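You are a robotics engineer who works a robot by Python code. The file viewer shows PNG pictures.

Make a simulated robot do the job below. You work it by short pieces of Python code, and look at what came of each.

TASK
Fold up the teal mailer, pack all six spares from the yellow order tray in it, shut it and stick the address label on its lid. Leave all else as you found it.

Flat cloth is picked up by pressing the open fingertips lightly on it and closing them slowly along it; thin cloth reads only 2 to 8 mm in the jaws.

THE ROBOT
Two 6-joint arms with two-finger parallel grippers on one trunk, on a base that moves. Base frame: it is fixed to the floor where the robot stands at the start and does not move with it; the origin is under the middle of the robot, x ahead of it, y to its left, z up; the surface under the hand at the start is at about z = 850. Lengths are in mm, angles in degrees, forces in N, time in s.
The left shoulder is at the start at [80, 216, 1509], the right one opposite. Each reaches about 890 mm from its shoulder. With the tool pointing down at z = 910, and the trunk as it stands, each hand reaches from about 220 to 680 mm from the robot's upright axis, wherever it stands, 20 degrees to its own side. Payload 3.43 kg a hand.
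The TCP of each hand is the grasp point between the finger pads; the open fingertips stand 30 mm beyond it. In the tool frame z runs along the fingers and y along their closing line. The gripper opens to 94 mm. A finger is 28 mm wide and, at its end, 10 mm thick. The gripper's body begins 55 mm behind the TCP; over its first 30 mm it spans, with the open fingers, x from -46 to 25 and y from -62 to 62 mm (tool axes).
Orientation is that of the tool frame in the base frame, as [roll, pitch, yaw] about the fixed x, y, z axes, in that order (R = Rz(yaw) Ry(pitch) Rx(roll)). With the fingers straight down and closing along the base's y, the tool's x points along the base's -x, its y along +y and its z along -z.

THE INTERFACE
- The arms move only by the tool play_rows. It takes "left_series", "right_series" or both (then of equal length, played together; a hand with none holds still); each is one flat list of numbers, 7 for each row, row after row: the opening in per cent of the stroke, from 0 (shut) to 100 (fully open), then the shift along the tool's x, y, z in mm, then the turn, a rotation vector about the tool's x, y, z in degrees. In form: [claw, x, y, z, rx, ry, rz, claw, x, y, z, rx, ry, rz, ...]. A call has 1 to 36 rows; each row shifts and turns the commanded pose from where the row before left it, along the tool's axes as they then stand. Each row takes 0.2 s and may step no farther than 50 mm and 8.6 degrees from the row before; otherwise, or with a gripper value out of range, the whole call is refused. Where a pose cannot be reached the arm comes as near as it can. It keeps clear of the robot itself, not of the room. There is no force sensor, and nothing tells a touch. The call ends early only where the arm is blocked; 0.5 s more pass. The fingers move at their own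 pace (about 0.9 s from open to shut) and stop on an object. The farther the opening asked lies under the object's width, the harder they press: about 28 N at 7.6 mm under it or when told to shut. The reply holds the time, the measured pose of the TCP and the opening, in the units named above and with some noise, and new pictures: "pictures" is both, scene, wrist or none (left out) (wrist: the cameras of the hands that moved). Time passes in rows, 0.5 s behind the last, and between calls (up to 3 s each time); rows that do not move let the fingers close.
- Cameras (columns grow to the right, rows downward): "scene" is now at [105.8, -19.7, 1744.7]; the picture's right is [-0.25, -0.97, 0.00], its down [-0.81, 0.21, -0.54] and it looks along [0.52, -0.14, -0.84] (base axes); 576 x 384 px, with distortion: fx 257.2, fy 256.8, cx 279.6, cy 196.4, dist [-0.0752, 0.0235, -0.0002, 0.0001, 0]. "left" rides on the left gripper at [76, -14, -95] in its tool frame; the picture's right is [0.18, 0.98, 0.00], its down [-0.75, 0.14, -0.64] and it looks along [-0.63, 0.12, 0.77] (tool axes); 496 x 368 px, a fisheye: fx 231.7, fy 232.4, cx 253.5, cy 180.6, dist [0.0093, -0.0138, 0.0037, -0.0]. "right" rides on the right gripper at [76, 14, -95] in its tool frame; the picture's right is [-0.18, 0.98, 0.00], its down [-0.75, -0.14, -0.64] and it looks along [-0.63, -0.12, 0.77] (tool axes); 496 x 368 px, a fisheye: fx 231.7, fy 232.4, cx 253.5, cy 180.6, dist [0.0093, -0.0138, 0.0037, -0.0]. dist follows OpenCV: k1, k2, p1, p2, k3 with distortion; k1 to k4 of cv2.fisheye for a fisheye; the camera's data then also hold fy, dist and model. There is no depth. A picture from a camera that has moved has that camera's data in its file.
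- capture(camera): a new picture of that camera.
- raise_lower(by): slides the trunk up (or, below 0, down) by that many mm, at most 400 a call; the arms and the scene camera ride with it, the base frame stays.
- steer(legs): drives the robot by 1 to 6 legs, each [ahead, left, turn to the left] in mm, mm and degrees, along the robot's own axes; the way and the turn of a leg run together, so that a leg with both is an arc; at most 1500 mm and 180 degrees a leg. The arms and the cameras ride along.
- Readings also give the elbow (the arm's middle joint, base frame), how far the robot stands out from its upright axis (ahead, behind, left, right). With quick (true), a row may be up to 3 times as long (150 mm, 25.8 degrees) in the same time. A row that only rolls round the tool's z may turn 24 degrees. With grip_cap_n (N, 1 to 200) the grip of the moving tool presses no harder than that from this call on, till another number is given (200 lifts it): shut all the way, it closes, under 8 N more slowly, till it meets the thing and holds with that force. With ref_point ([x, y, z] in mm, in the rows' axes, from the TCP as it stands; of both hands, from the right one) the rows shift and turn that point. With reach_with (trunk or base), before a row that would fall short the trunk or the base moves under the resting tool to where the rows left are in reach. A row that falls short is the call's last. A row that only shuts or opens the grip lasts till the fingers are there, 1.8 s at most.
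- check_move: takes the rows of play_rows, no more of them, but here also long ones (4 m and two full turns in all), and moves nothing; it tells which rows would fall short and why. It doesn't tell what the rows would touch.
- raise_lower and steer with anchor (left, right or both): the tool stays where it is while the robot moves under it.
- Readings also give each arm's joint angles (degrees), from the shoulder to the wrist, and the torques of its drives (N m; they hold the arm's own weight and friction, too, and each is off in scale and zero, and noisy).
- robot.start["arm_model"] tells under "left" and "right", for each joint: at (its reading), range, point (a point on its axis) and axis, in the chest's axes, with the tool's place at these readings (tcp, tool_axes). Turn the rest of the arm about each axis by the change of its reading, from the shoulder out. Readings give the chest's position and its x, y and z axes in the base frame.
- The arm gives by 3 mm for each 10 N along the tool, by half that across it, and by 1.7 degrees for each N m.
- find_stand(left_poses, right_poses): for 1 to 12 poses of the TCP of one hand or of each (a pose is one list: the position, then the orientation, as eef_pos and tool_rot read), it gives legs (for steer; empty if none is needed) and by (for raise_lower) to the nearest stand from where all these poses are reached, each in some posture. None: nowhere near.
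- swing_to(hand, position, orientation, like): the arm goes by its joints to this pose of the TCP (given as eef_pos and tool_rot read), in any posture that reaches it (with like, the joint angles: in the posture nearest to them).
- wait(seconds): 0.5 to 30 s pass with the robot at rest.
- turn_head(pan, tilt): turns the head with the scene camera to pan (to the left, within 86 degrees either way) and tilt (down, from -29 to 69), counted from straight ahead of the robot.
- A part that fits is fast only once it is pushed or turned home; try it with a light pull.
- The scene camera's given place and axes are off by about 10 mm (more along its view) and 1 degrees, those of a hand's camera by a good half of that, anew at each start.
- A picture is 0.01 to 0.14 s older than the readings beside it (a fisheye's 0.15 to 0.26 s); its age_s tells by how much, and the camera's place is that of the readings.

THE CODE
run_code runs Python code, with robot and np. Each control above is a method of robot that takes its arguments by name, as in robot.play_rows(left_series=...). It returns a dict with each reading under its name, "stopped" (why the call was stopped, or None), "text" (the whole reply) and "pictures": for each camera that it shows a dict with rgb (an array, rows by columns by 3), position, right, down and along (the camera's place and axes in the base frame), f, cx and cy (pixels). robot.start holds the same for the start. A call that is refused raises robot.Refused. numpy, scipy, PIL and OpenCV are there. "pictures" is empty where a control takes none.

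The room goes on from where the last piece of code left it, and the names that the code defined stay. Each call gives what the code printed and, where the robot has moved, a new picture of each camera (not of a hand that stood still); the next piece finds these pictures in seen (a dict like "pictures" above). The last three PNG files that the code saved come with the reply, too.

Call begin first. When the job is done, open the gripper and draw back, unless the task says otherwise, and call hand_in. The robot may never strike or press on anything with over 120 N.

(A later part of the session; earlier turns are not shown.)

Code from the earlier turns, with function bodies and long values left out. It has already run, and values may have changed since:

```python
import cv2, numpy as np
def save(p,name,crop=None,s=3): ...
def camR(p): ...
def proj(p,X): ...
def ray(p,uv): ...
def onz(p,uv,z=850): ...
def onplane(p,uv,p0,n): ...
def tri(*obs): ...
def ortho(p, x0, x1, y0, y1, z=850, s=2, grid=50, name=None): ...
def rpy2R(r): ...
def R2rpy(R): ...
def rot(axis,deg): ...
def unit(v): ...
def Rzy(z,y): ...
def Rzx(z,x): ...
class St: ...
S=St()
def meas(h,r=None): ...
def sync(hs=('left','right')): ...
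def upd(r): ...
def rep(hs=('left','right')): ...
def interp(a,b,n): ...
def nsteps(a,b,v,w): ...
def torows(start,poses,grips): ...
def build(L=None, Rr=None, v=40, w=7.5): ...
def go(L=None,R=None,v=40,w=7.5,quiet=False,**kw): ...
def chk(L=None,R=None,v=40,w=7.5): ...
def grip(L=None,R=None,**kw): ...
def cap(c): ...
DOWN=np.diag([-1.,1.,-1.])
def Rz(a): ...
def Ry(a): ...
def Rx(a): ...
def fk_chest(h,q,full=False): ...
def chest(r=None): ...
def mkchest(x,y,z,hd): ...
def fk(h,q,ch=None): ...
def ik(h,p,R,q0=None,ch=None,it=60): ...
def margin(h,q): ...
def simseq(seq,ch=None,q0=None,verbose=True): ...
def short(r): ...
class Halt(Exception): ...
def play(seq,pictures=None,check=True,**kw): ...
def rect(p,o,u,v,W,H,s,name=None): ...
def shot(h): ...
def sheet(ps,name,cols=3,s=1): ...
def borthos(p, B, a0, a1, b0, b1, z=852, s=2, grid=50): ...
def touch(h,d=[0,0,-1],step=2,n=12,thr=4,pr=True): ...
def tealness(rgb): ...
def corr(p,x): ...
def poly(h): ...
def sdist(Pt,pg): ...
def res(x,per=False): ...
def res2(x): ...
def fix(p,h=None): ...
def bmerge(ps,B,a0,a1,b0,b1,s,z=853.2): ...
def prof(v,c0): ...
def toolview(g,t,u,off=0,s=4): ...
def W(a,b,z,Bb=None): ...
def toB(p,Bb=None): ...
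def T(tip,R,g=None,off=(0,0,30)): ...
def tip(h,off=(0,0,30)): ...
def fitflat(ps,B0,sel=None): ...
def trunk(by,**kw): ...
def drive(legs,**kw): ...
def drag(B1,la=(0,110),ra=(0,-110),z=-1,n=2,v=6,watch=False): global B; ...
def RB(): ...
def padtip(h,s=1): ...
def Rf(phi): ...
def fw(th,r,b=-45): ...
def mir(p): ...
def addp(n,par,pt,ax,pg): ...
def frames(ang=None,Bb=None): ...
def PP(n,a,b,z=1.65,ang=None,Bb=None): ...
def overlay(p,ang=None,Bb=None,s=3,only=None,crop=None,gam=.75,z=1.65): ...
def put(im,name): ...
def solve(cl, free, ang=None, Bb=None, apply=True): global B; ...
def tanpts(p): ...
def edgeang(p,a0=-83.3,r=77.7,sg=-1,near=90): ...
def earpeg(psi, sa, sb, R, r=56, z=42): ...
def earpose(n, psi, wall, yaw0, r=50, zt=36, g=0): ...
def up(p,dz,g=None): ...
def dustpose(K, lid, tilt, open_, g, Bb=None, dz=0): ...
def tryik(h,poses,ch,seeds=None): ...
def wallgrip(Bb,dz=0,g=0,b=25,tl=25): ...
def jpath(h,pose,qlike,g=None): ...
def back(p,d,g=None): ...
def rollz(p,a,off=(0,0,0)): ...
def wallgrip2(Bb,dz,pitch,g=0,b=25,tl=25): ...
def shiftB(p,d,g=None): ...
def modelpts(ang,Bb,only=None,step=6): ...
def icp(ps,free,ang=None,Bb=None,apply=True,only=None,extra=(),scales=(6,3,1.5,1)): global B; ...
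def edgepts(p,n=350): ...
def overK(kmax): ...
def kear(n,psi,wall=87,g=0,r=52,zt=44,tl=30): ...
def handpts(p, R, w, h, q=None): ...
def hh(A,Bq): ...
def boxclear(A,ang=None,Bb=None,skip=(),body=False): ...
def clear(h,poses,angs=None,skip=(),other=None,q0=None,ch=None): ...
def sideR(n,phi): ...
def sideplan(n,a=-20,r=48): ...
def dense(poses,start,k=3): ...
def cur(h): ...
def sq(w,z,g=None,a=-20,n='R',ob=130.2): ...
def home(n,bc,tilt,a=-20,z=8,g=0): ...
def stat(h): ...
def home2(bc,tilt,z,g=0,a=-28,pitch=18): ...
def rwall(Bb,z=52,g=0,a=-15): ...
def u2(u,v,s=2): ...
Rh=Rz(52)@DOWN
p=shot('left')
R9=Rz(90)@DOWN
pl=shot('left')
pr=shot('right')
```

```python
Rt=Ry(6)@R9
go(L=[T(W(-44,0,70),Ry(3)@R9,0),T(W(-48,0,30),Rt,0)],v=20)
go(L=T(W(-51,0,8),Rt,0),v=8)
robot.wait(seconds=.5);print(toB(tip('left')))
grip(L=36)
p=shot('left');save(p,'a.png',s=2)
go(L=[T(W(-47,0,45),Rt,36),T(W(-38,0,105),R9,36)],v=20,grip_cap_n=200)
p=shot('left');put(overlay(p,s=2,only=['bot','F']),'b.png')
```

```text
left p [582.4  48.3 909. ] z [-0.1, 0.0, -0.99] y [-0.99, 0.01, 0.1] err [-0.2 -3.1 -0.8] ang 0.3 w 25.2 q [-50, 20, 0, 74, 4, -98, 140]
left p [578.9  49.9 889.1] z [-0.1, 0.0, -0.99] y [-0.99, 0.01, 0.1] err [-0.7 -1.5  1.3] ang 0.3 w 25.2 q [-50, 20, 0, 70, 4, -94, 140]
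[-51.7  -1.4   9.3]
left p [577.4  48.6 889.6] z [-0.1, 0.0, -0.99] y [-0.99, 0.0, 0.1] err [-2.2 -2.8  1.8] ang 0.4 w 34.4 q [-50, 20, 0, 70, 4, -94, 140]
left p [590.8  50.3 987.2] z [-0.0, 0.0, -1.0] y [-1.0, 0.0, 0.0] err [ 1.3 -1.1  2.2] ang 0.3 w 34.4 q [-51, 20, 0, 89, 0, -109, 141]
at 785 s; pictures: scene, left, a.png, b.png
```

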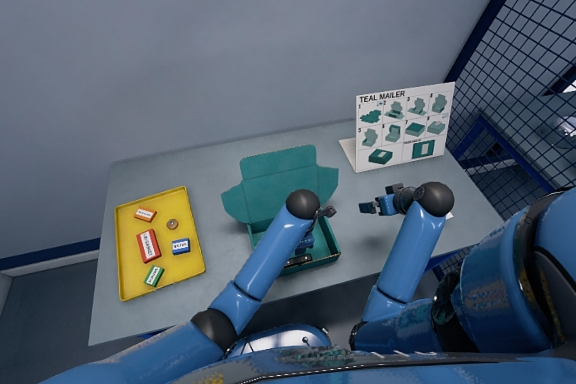

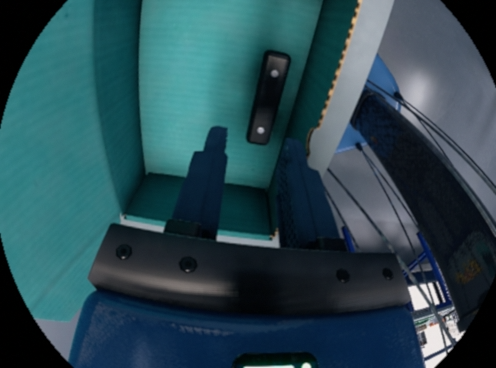

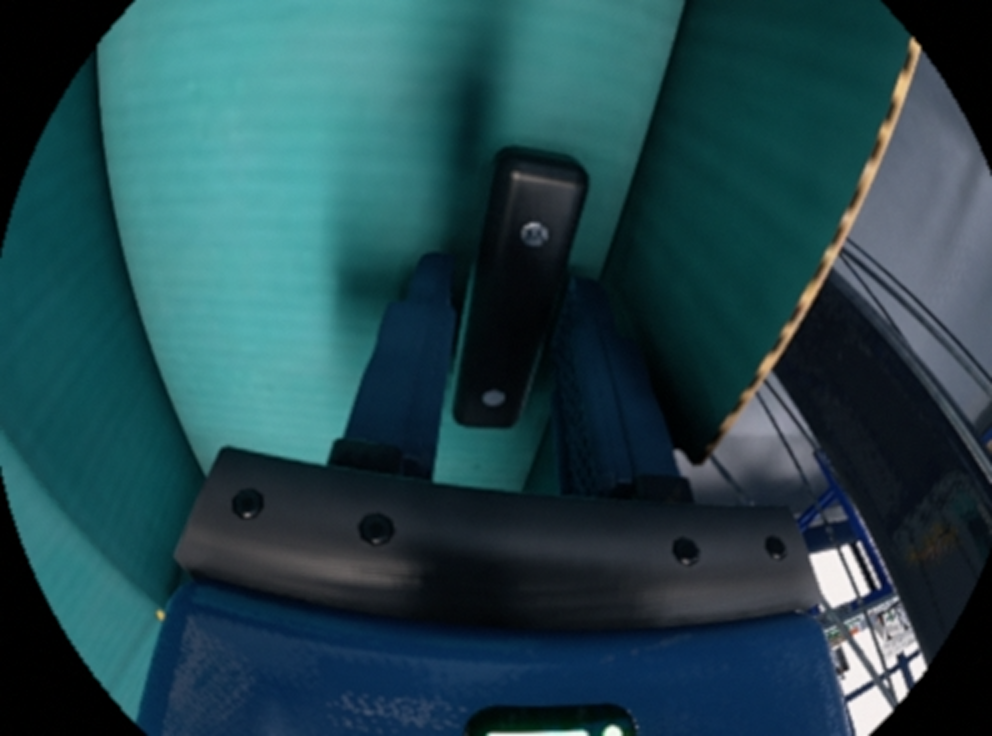

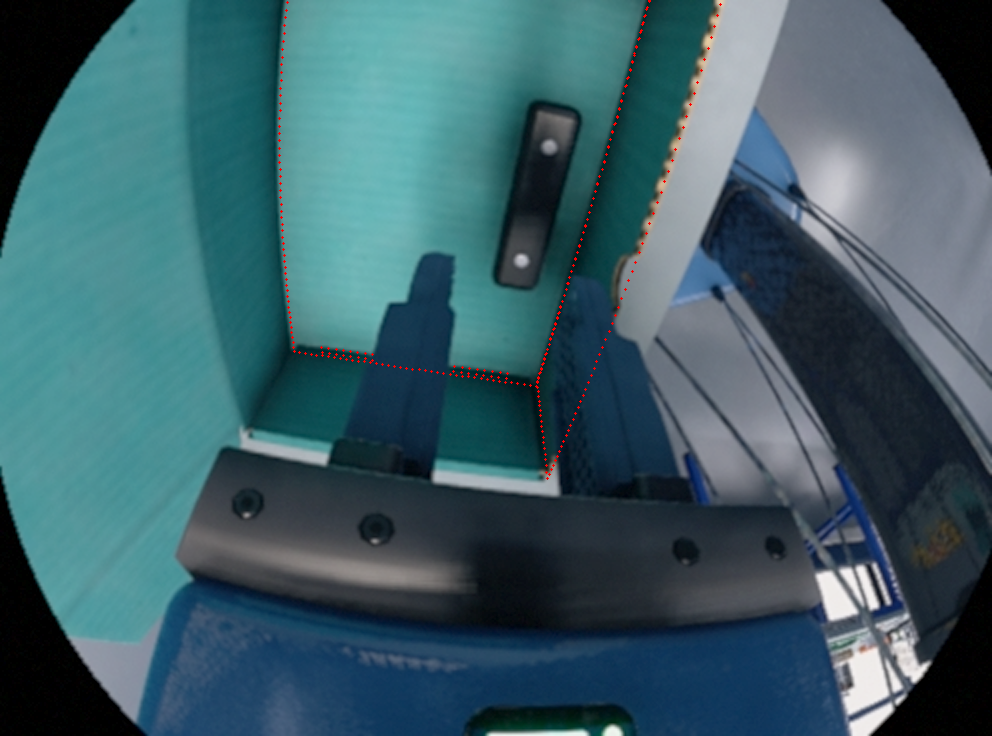

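```python
print(toB(onz(fix(p),[u2(549,147),u2(521,261)],871.5)[0]),toB(onz(fix(p),[u2(549,147),u2(521,261)],871.5)[1]))
Rg=Rz(13.5)@DOWN
go(L=[((660,300,985),Rz(50)@DOWN,80),((755,525,960),Rg,80),((755,525,920),Rg,80)],v=35)
robot.wait(seconds=.5);p=shot('left');save(p,'a.png',s=2)
ortho(fix(p),590,840,380,600,z=872,s=4,grid=20,name='b.png');
```

```text
[-51.9 -32.1  21.5] [-51.5  28.   21.5]
left small margin 1.9 [ -17.6    6.5    0.   106.6    0.  -113.1   67.7]
left p [755.7 524.5 920.9] z [-0.0, 0.0, -1.0] y [-0.23, 0.97, 0.0] err [ 0.7 -0.5  0.9] ang 0.4 w 74.9 q [13, 19, 0, 78, 0, -97, 0]
at 790 s; pictures: scene, left, a.png, b.png
```

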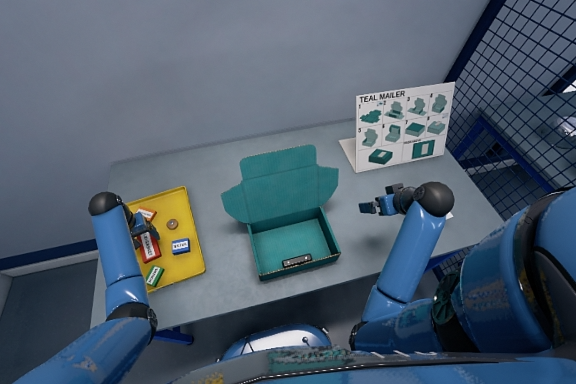

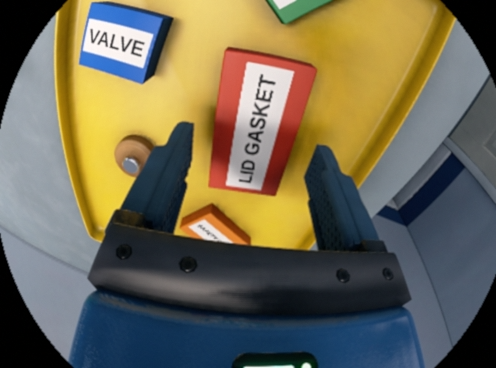

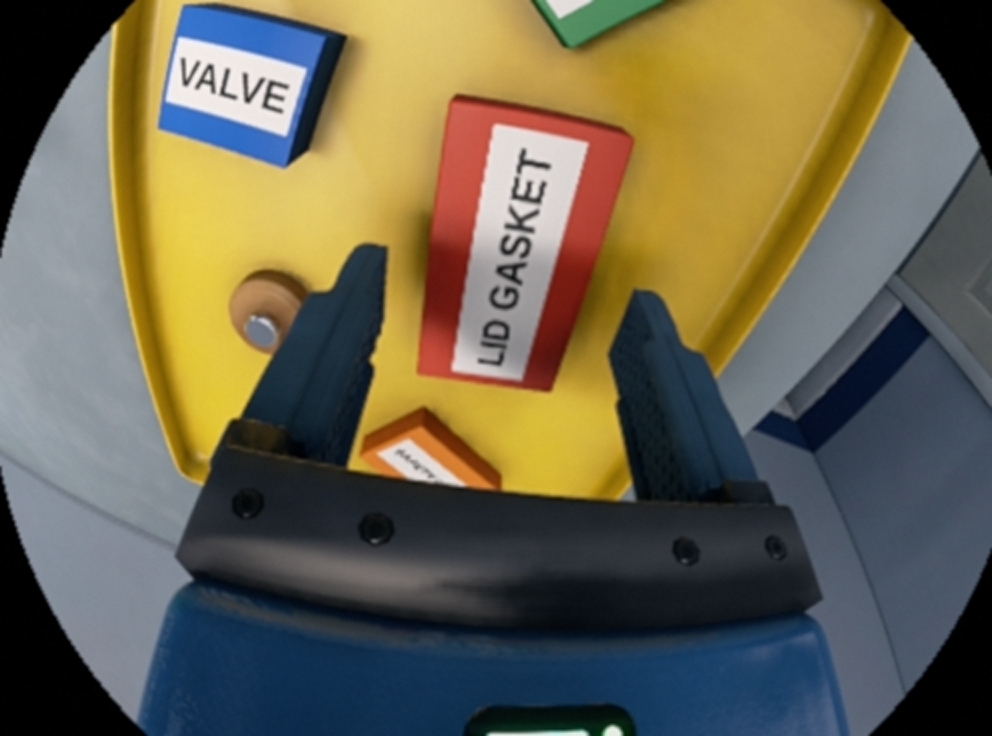

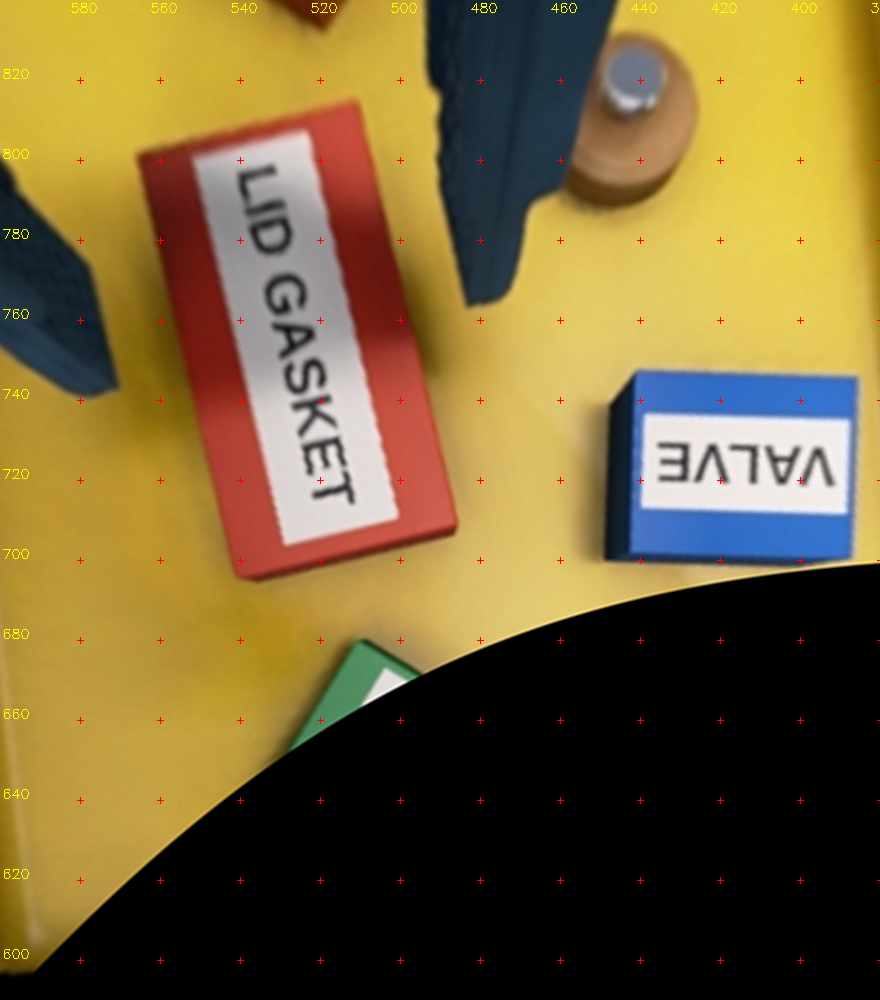

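```python
go(L=((755.5,525.7,887),Rg,80),v=12)
grip(L=0,grip_cap_n=18);robot.wait(seconds=.5)
go(L=((755.5,525.7,930),Rg,0),v=15)
p=shot('left');save(p,'a.png',s=2)
go(L=[((740,480,985),Rg,0),((660,300,988),DOWN,0),(W(12,0,135),DOWN,0),(W(18,0,115),DOWN,0)],v=30)
robot.wait(seconds=.5);p=shot('left');put(overlay(p,s=2,only=['bot','K']),'b.png')
```

```text
left p [756.4 525.3 888.1] z [-0.0, 0.0, -1.0] y [-0.23, 0.97, 0.0] err [ 0.9 -0.4  1.1] ang 0.3 w 74.9 q [13, 20, 0, 71, 0, -91, 0]
left p [757.  524.7 889.6] z [-0.0, 0.0, -1.0] y [-0.23, 0.97, 0.0] err [ 1.5 -1.   2.6] ang 0.4 w 56.6 q [13, 20, 0, 72, 0, -91, 0]
left p [754.2 523.3 934.8] z [-0.0, 0.0, -1.0] y [-0.23, 0.97, 0.0] err [-1.3 -2.4  4.8] ang 0.4 w 56.6 q [13, 19, 0, 80, 0, -99, 0]
left small margin 1.3 [ -17.6    6.6    0.   107.    -0.  -113.7   17.8]
left p [645.7  53.3 965.6] z [-0.0, -0.0, -1.0] y [0.0, 1.0, -0.0] err [0.2 1.9 0.6] ang 0.2 w 56.6 q [-46, 25, 0, 77, 0, -102, 46]
at 800 s; pictures: scene, left, a.png, b.png
```

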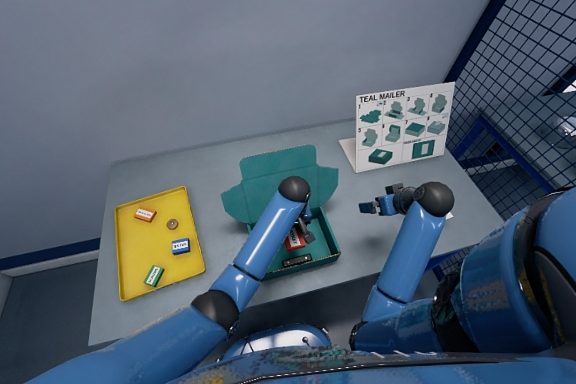

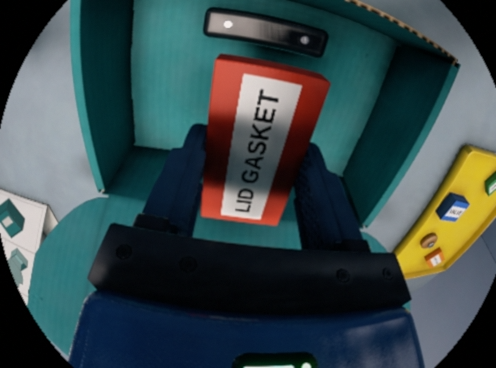

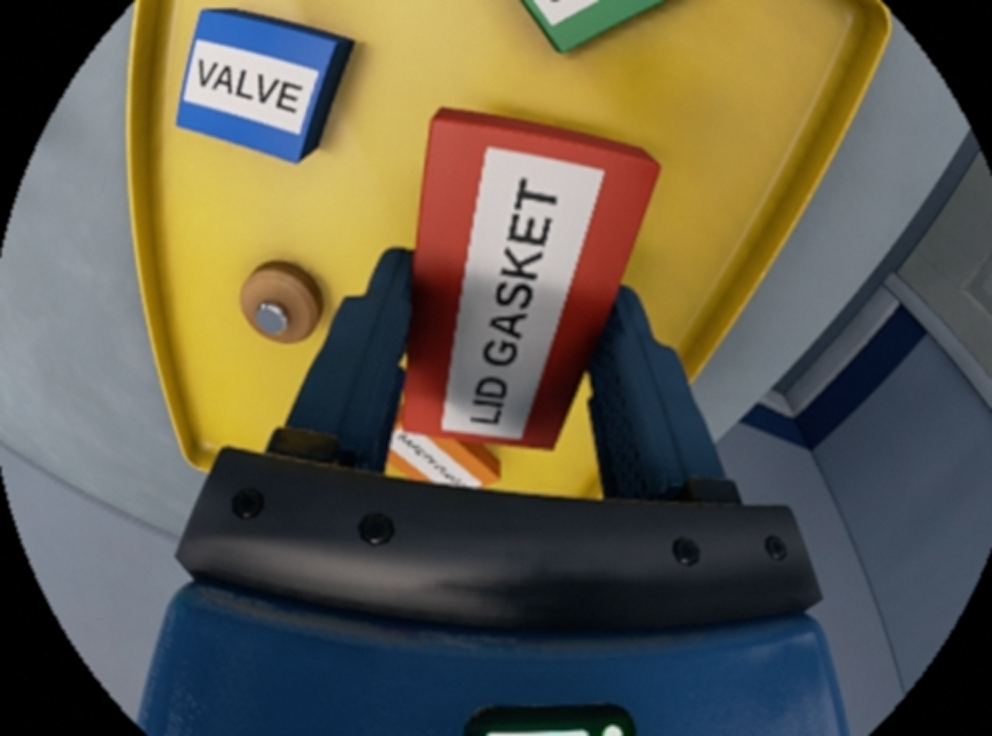

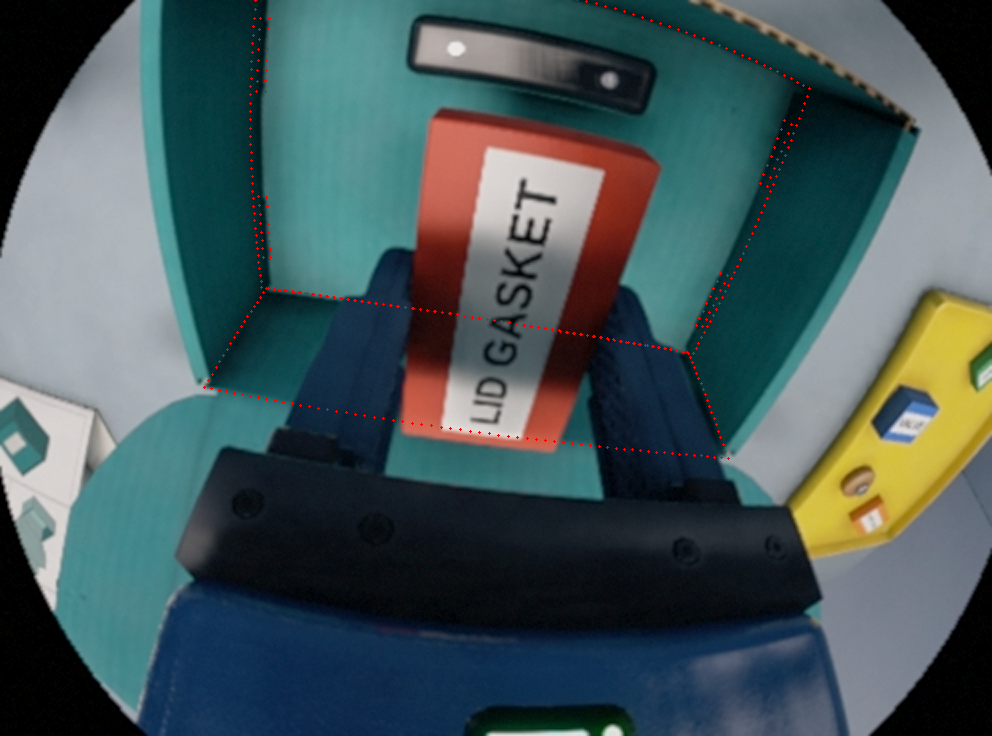

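```python
go(L=(W(22,-1,70),DOWN,0),v=15)
robot.wait(seconds=.5); print(toB(meas('left')[0]))
go(L=(W(22.5,-1,39),DOWN,0),v=8)
robot.wait(seconds=.5); print(toB(meas('left')[0]))
grip(L=70)
go(L=[(W(20,0,75),DOWN,70),(W(12,0,135),DOWN,70)],v=20,grip_cap_n=200)
robot.wait(seconds=.5);p=shot('left');put(overlay(p,s=2,only=['bot','K']),'b.png')
```

```text
left p [648.6  49.9 922.7] z [-0.0, -0.0, -1.0] y [0.0, 1.0, -0.0] err [-0.9 -0.5  2.7] ang 0.2 w 56.6 q [-46, 26, 0, 68, 0, -94, 46]
[21.1 -1.5 72.7]
left p [647.6  51.  891. ] z [-0.0, -0.0, -1.0] y [0.0, 1.0, -0.0] err [-2.4  0.6  2. ] ang 0.2 w 56.6 q [-46, 26, 0, 61, 0, -87, 46]
[20.1 -0.4 41. ]
left p [649.2  51.9 888.7] z [-0.0, -0.0, -1.0] y [0.0, 1.0, -0.0] err [-0.8  1.5 -0.3] ang 0.2 w 65.7 q [-46, 26, 0, 61, 0, -87, 46]
left p [637.1  52.7 984.7] z [0.0, -0.0, -1.0] y [0.0, 1.0, -0.0] err [-2.4  1.3 -0.3] ang 0.2 w 65.7 q [-46, 25, 0, 81, 0, -105, 46]
at 807 s; pictures: scene, left, b.png
```

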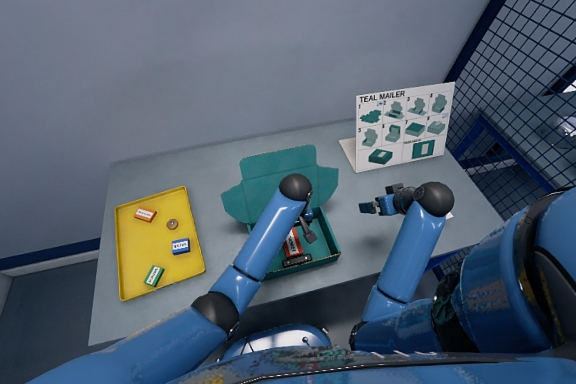

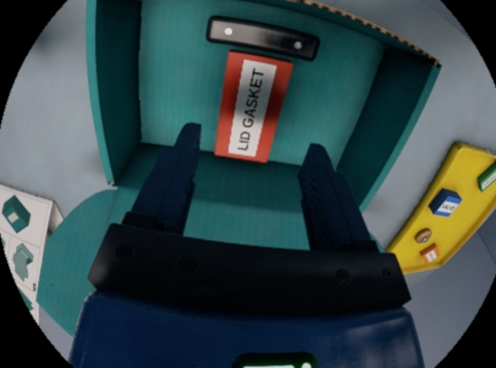

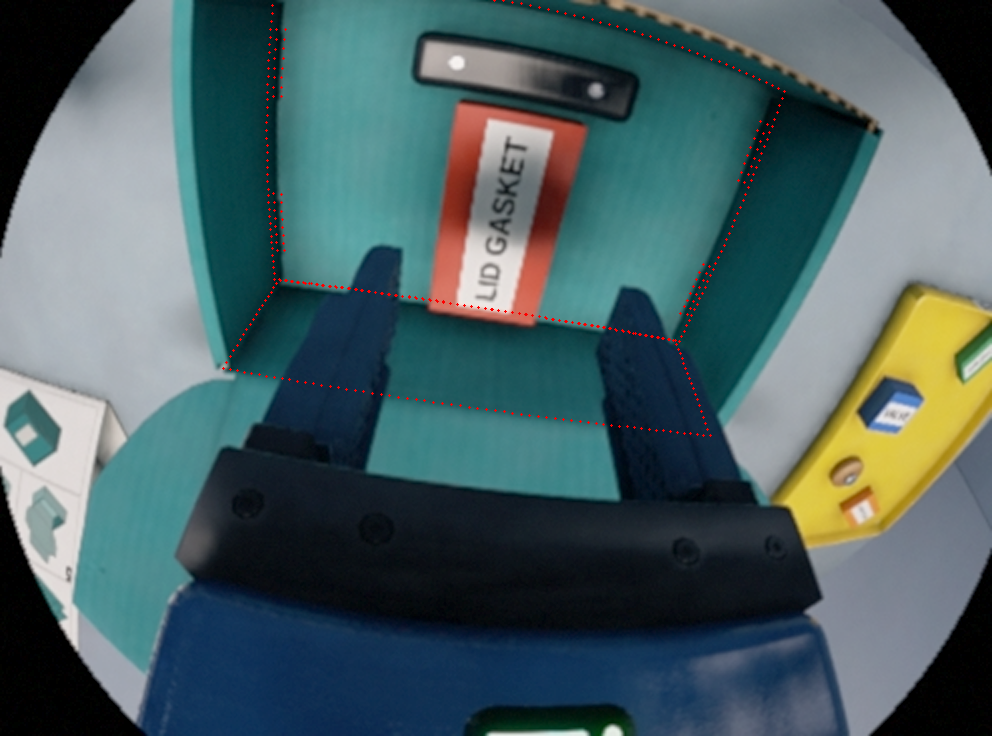

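```python
TL=Ry(-12)@DOWN
def pick(c,yaw,g,tilt=12,ztip=859,cap=18):
    R=Rz(yaw)@Ry(-tilt)@DOWN; t=np.array([c[0],c[1],ztip],float)
    go(L=T(t+[0,0,60],R,g,off=(0,0,24)),v=35,quiet=True);grip(L=g,quiet=True)
    go(L=T(t+[0,0,6],R,g,off=(0,0,24)),v=12,quiet=True);robot.wait(seconds=.5)
    grip(L=0,grip_cap_n=cap,quiet=True);upd(robot.wait(seconds=.5))
    pm=tip('left',(0,0,24));print('gripped at',pm,'w',S.last['left_grip_width'])
    go(L=T(t+[0,0,55],R,0,off=(0,0,24)),v=15,quiet=True)
    return pm
go(L=[(W(0,100,140),Rz(20)@TL,64),((680,330,985),Rz(60)@TL,64)],v=35,quiet=True)
pm=pick((723,414),88,64,ztip=858)
p=shot('left');save(p,'a.png',s=2)
```

```text
gripped at [723.  414.5 865.6] w 44.2
at 816 s; pictures: scene, left, a.png
```

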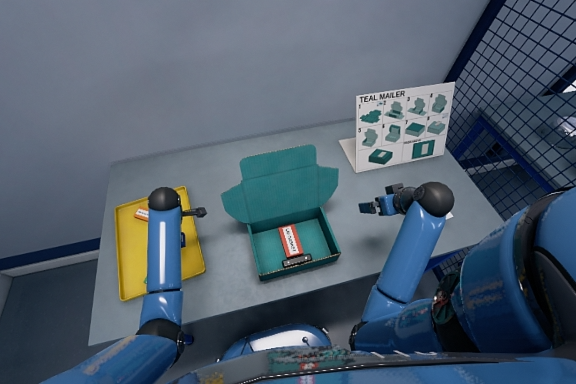

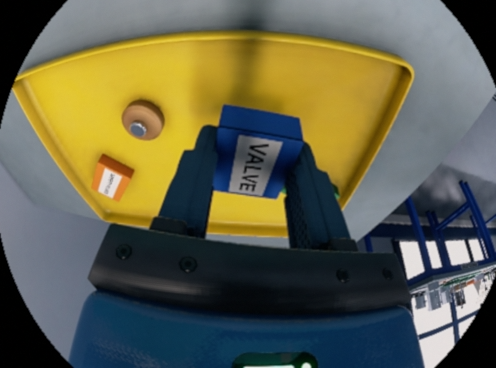

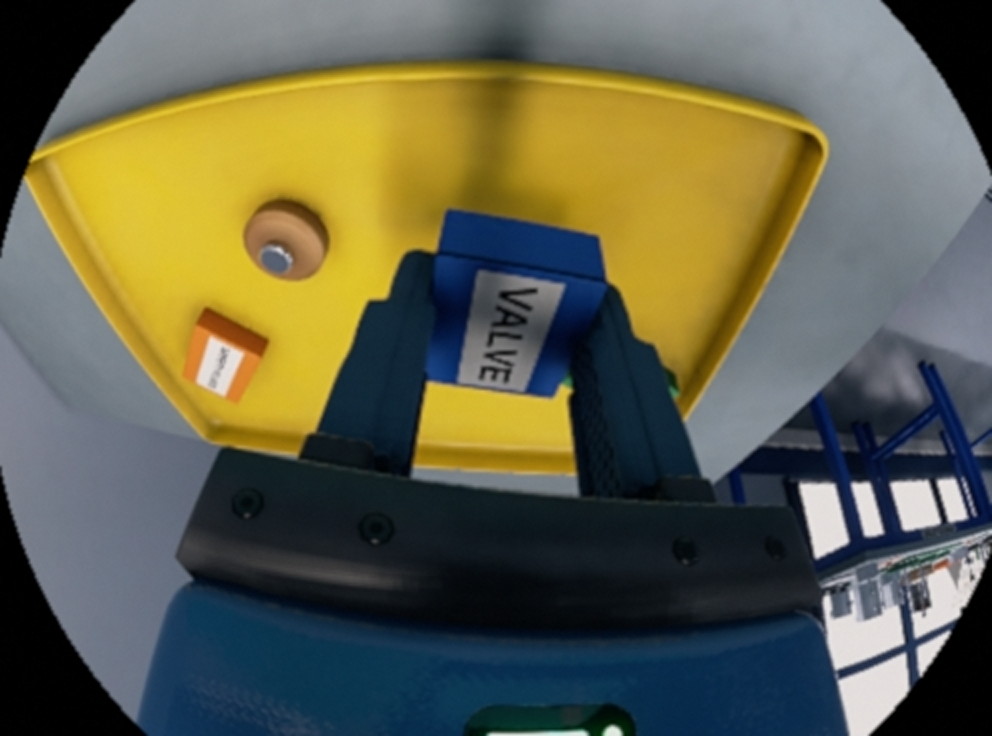

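```python
def place(a,b,zg,g,tilt=12,via=None):
    R=RB()@Ry(-tilt)@DOWN;o=(0,0,24)
    ps_=[T(W(min(a,20),b,112),R,0,o),T(W(a-3,b,60),R,0,o),T(W(a,b,zg-850+1),R,0,o)]
    clear('left',ps_)
    go(L=(via or [])+[ps_[0]],v=30,quiet=True)
    go(L=ps_[1],v=18,quiet=True);go(L=ps_[2],v=10,quiet=True);upd(robot.wait(seconds=.5))
    print('at',toB(tip('left',o)))
    grip(L=g,quiet=True)
    go(L=[T(W(a-3,b,60),R,g,o),T(W(min(a,10),b,112),R,g,o)],v=20,grip_cap_n=200,quiet=True)
    robot.wait(seconds=.5);return shot('left')
p=place(47,70,pm[2],57,via=[((700,390,985),Rz(70)@TL,0),((650,290,988),Rz(20)@TL,0)])
put(overlay(p,s=2,only=['bot','K']),'a.png')
go(L=[((640,290,988),TL,62)],v=35,quiet=True)
pm=pick((645,508),-32,60,ztip=855)
p=shot('left');save(p,'b.png',s=2)
```

```text
0 ik 0 [-44, 13, 98, -8, -102, 42] hand 197 box ('pL', 47.5) minz 102
1 ik 0 [-42, 14, 86, -8, -91, 41] hand 211 box ('K', 25.7) minz 50
2 ik 0 [-41, 14, 78, -8, -84, 42] hand 210 box ('bot', 3.5) minz 7
at [44.5 69.1 19. ]
gripped at [646.  507.8 863.1] w 39.0
at 836 s; pictures: scene, left, a.png, b.png
```

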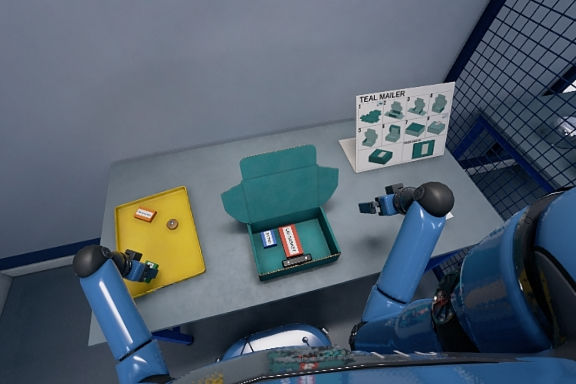

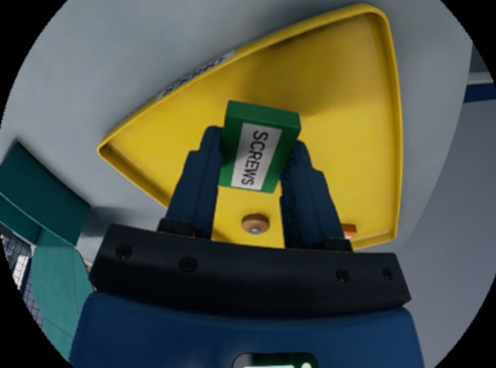

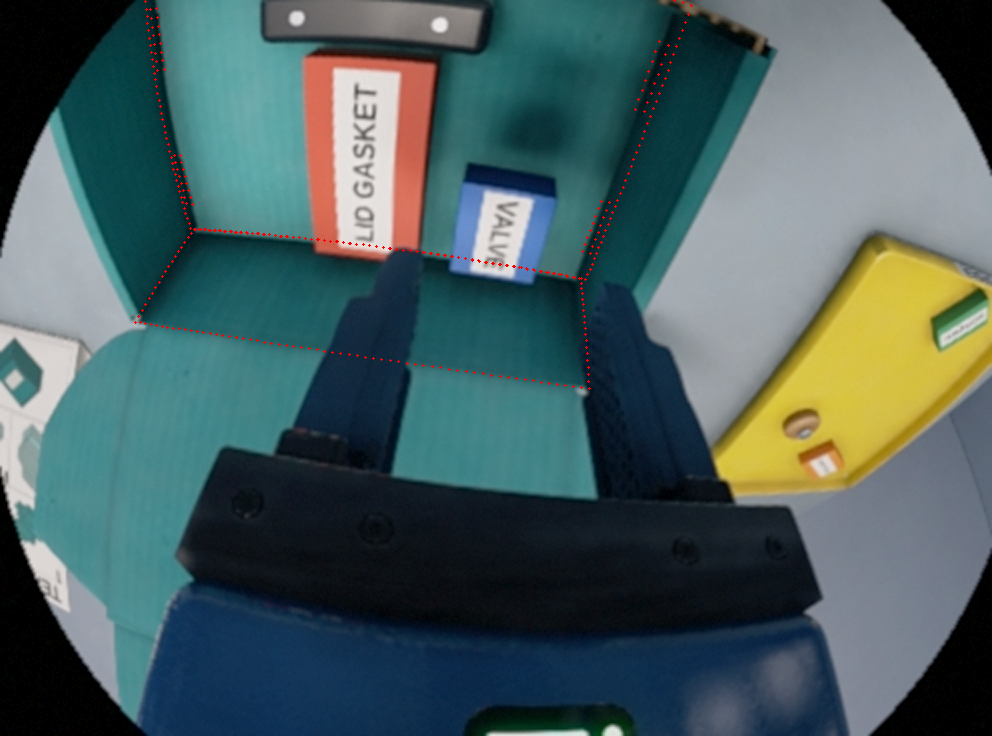

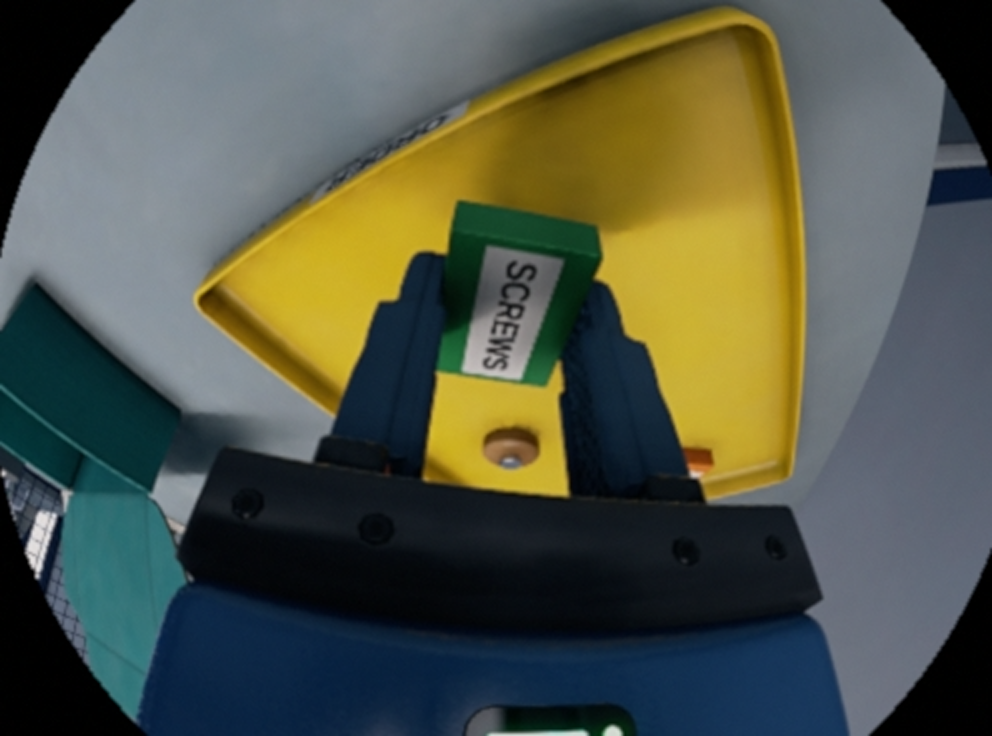

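```python
print(toB(onz(fix(p),u2(0,0),870)[0]) if False else '')
p=place(-16,73,pm[2],51,via=[((640,450,985),Rz(-20)@TL,0),((620,280,988),TL,0)])
put(overlay(p,s=2,only=['bot','K']),'a.png')
go(L=[((640,290,995),TL,64),((830,480,1030),Rz(40)@TL,64)],v=35,quiet=True)
trunk(-60)
Rp=Rz(59)@TL
go(L=T((888,539,915),Rp,64,(0,0,24)));robot.wait(seconds=.5)
p=shot('left');save(p,'b.png',s=2);ortho(fix(p),780,990,400,620,z=867,s=4,grid=20,name='c.png');
```

```text
0 ik 0 [-47, 8, 104, -9, -104, 45] hand 173 box ('iL', 45.0) minz 102
1 ik 0 [-48, 7, 96, -9, -95, 46] hand 181 box ('iL', 32.3) minz 50
2 ik 0 [-47, 7, 88, -9, -87, 47] hand 188 box ('bot', 1.0) minz 4
at [-16.5  73.4  16. ]
chest [213.8, 201.9, 1395.2] None
left p [885.9 534.3 935.1] z [0.1, 0.18, -0.98] y [-0.86, 0.51, 0.0] err [ 0.5 -0.4 -3.4] ang 0.2 w 60.3 q [8, 39, 0, 58, -9, -89, 50]
at 852 s; pictures: scene, right, left, a.png, b.png, c.png
```

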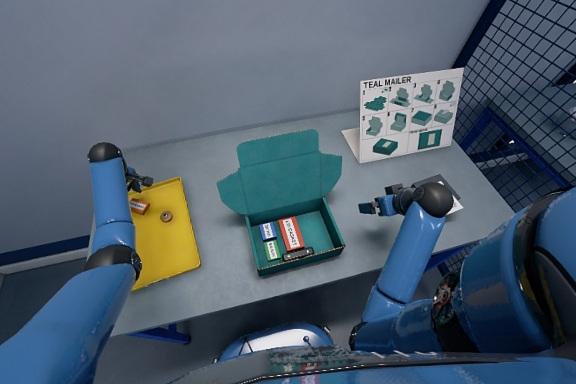

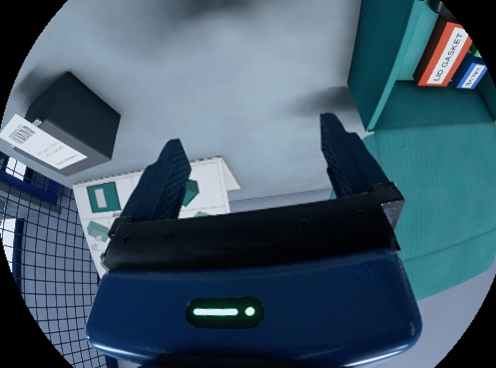

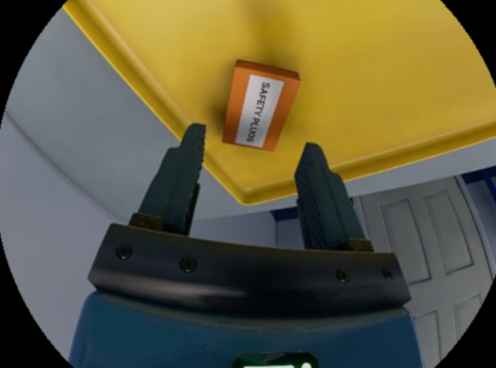

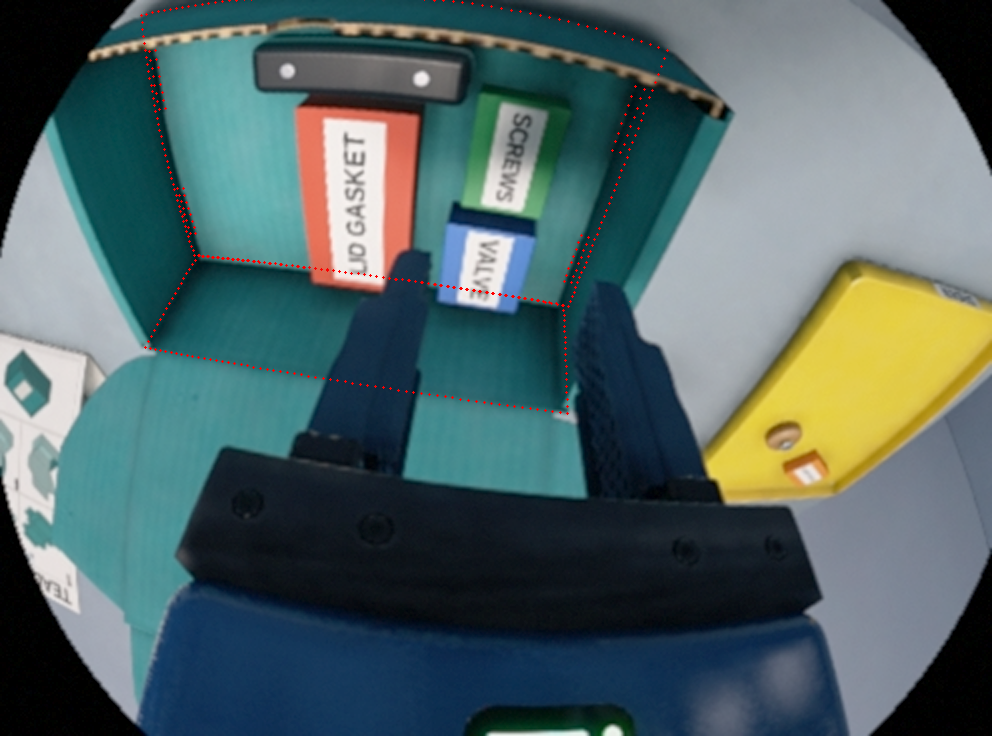

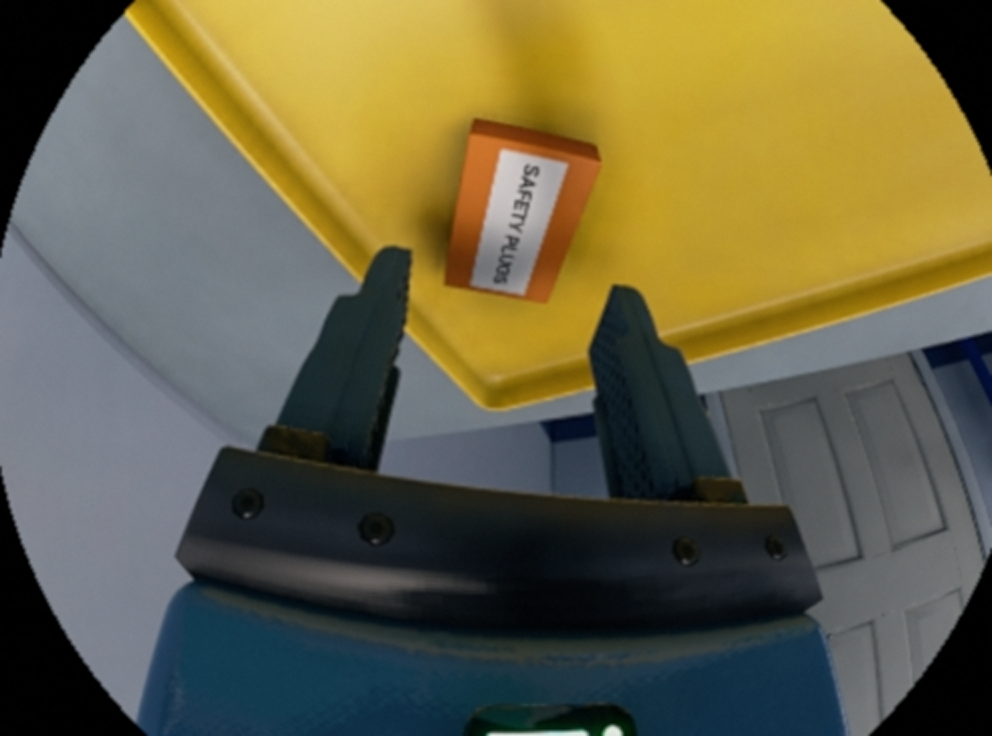

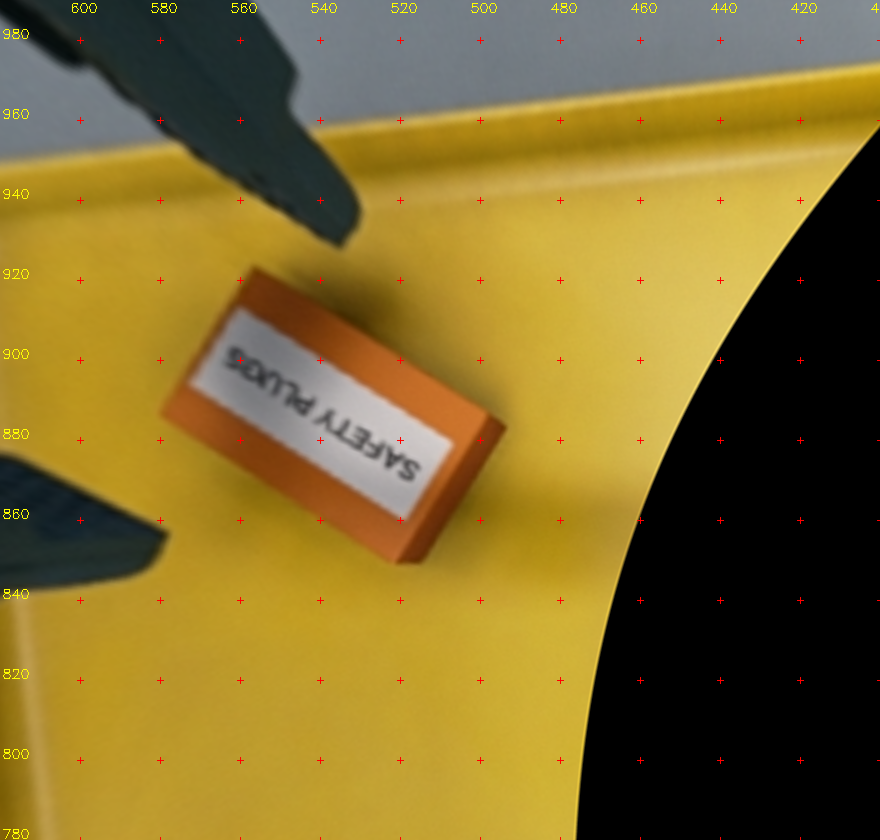

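```python
pm=pick((886.3,539),58,62,ztip=855)
p=shot('left');save(p,'a.png',s=2)
go(L=((830,470,960),Rz(45)@TL,0),v=25,quiet=True)
trunk(60)
p=place(39,-71,pm[2],56,via=[((740,390,995),Rz(25)@TL,0),((630,280,988),TL,0)])
put(overlay(p,s=2,only=['bot','K']),'b.png')
```

```text
gripped at [885.7 538.3 863.3] w 43.8
chest [214.5, 201.2, 1452.2] None
0 ik 0 [-55, 30, 72, -10, -95, 54] hand 69 box ('pR', 46.6) minz 102
1 ik 0 [-53, 32, 59, -10, -84, 54] hand 70 box ('K', 33.7) minz 50
2 ik 0 [-53, 34, 47, -10, -74, 56] hand 67 box ('bot', 1.2) minz 5
at [ 40.3 -71.6  15.8]
at 873 s; pictures: scene, right, left, a.png, b.png
```

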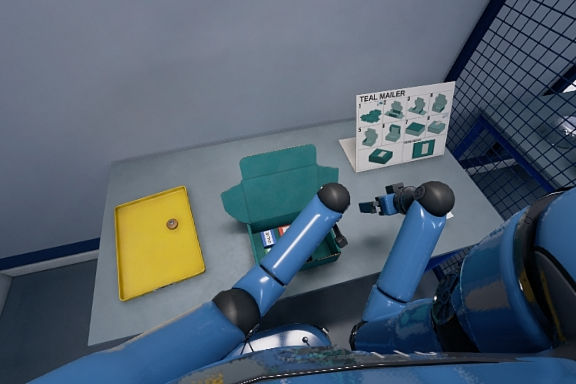

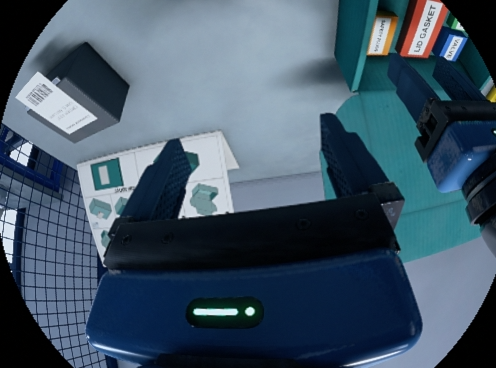

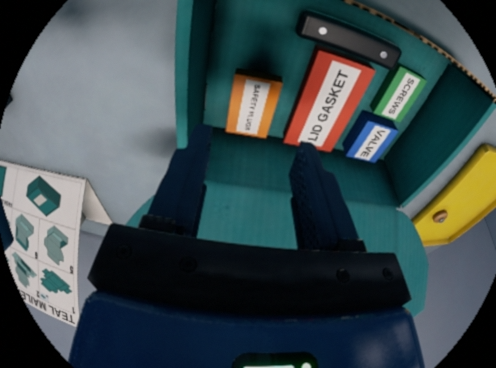

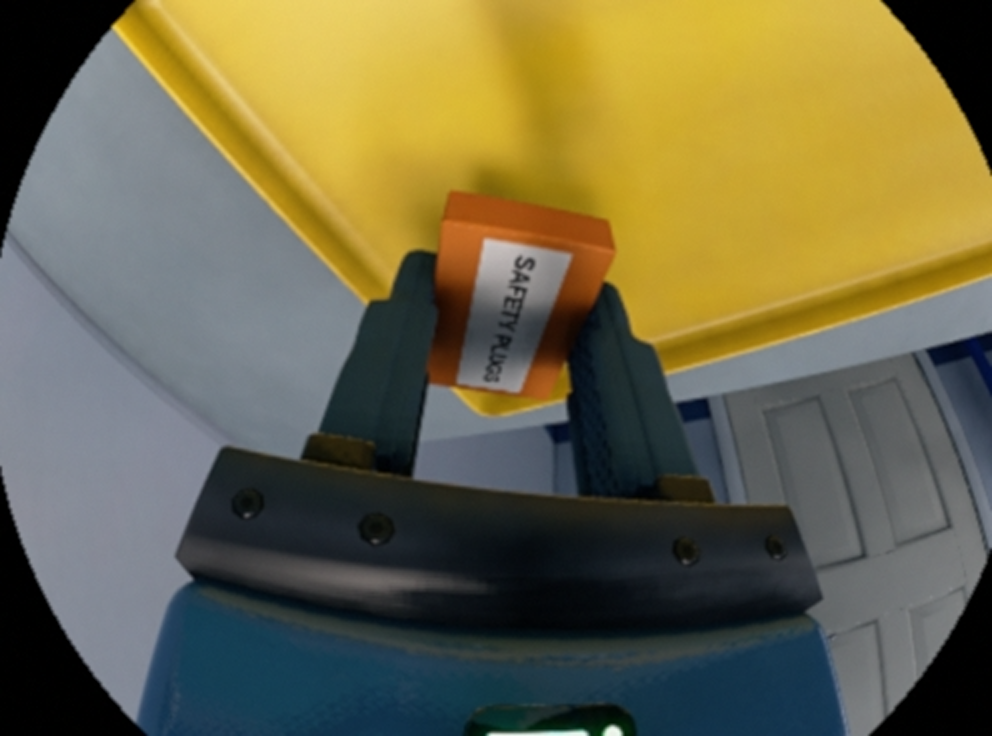

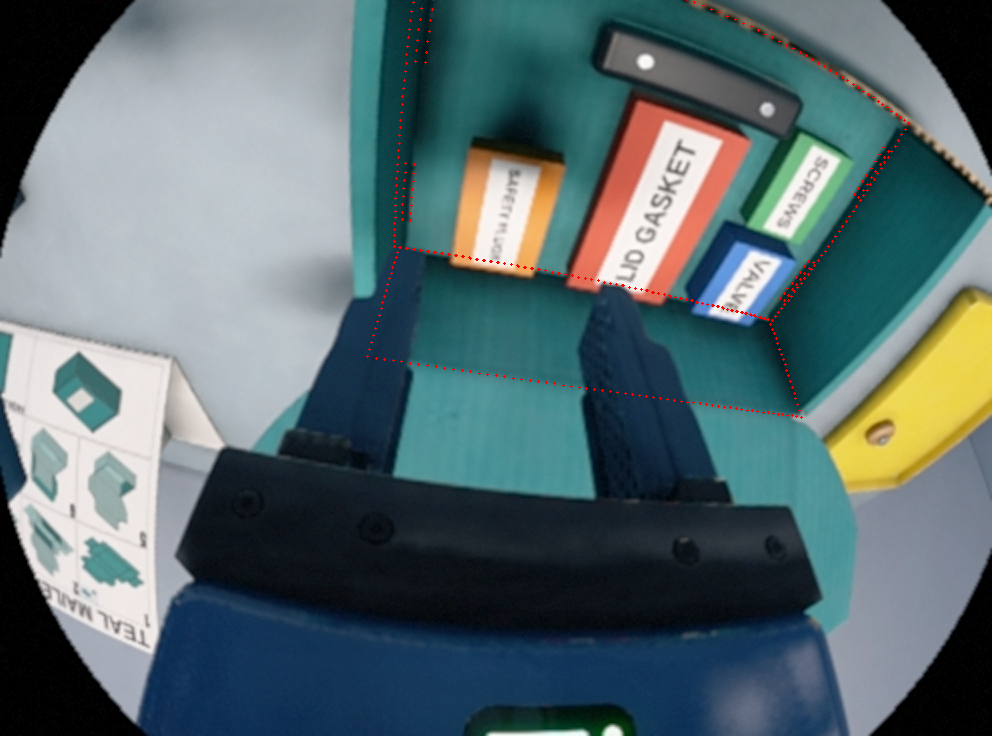

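```python
go(L=[((630,280,990),TL,62),((800,430,985),DOWN,62)],v=35,quiet=True)
pm=pick((819,441),0,62,tilt=0,ztip=854)
p=shot('left');save(p,'a.png',s=2)
```

```text
gripped at [820.4 440.9 860.2] w 38.6
at 883 s; pictures: scene, left, a.png
```

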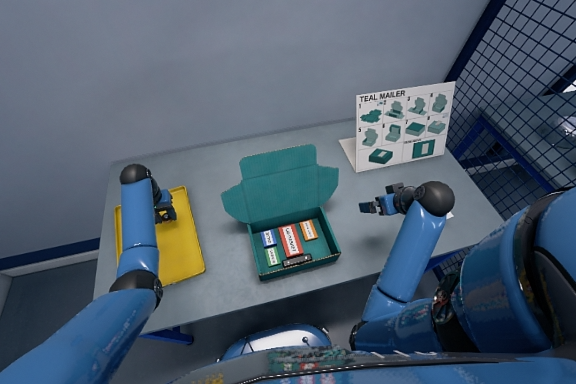

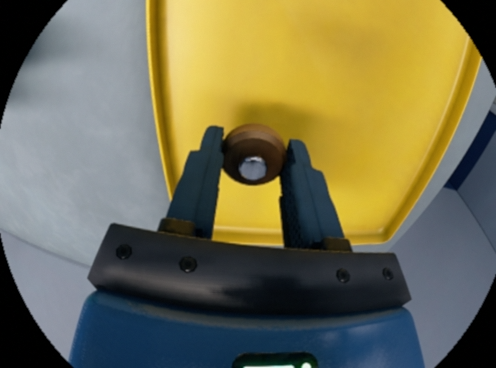

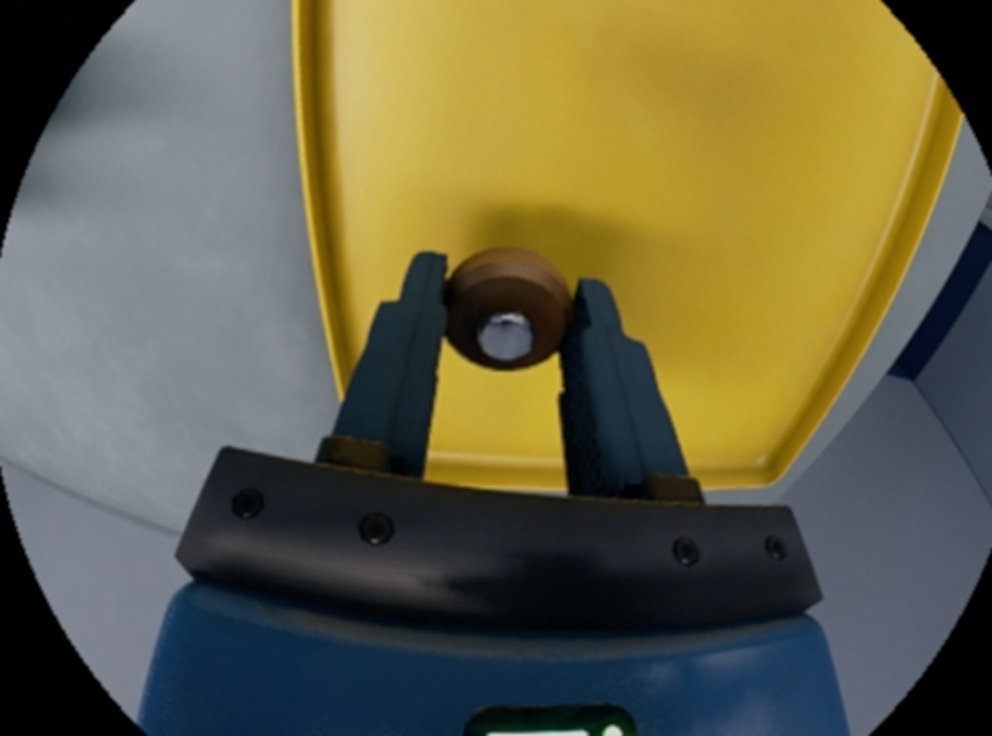

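```python
p=place(-17,-73,pm[2],50,tilt=0,via=[((780,420,980),DOWN,0),((650,280,985),DOWN,0)])
go(L=T(W(10,0,150),TL,50));robot.wait(seconds=.5)
p=shot('left');put(overlay(p,s=2,only=['bot','K']),'a.png')
ortho(fix(p),520,740,-100,200,z=868,s=3,grid=50,name='b.png');
```

```text
0 ik 0 [-54, 32, 70, 0, -102, 54] hand 67 box ('iR', 46.0) minz 104
1 ik 0 [-54, 31, 61, 0, -93, 54] hand 67 box ('iR', 32.5) minz 52
2 ik 0 [-54, 33, 49, 0, -82, 54] hand 65 box ('bot', -0.1) minz 3
left small margin 1.3 [ -20.9    6.1    0.   107.6   -0.  -113.7   21. ]
at [-16.8 -71.6  10.2]
left p [ 630.2   50.5 1031.9] z [0.21, 0.0, -0.98] y [-0.0, 1.0, 0.0] err [-1.1 -0.9  2.6] ang 0.3 w 46.5 q [-51, 21, 0, 94, -10, -108, 48]
at 897 s; pictures: scene, left, a.png, b.png
```

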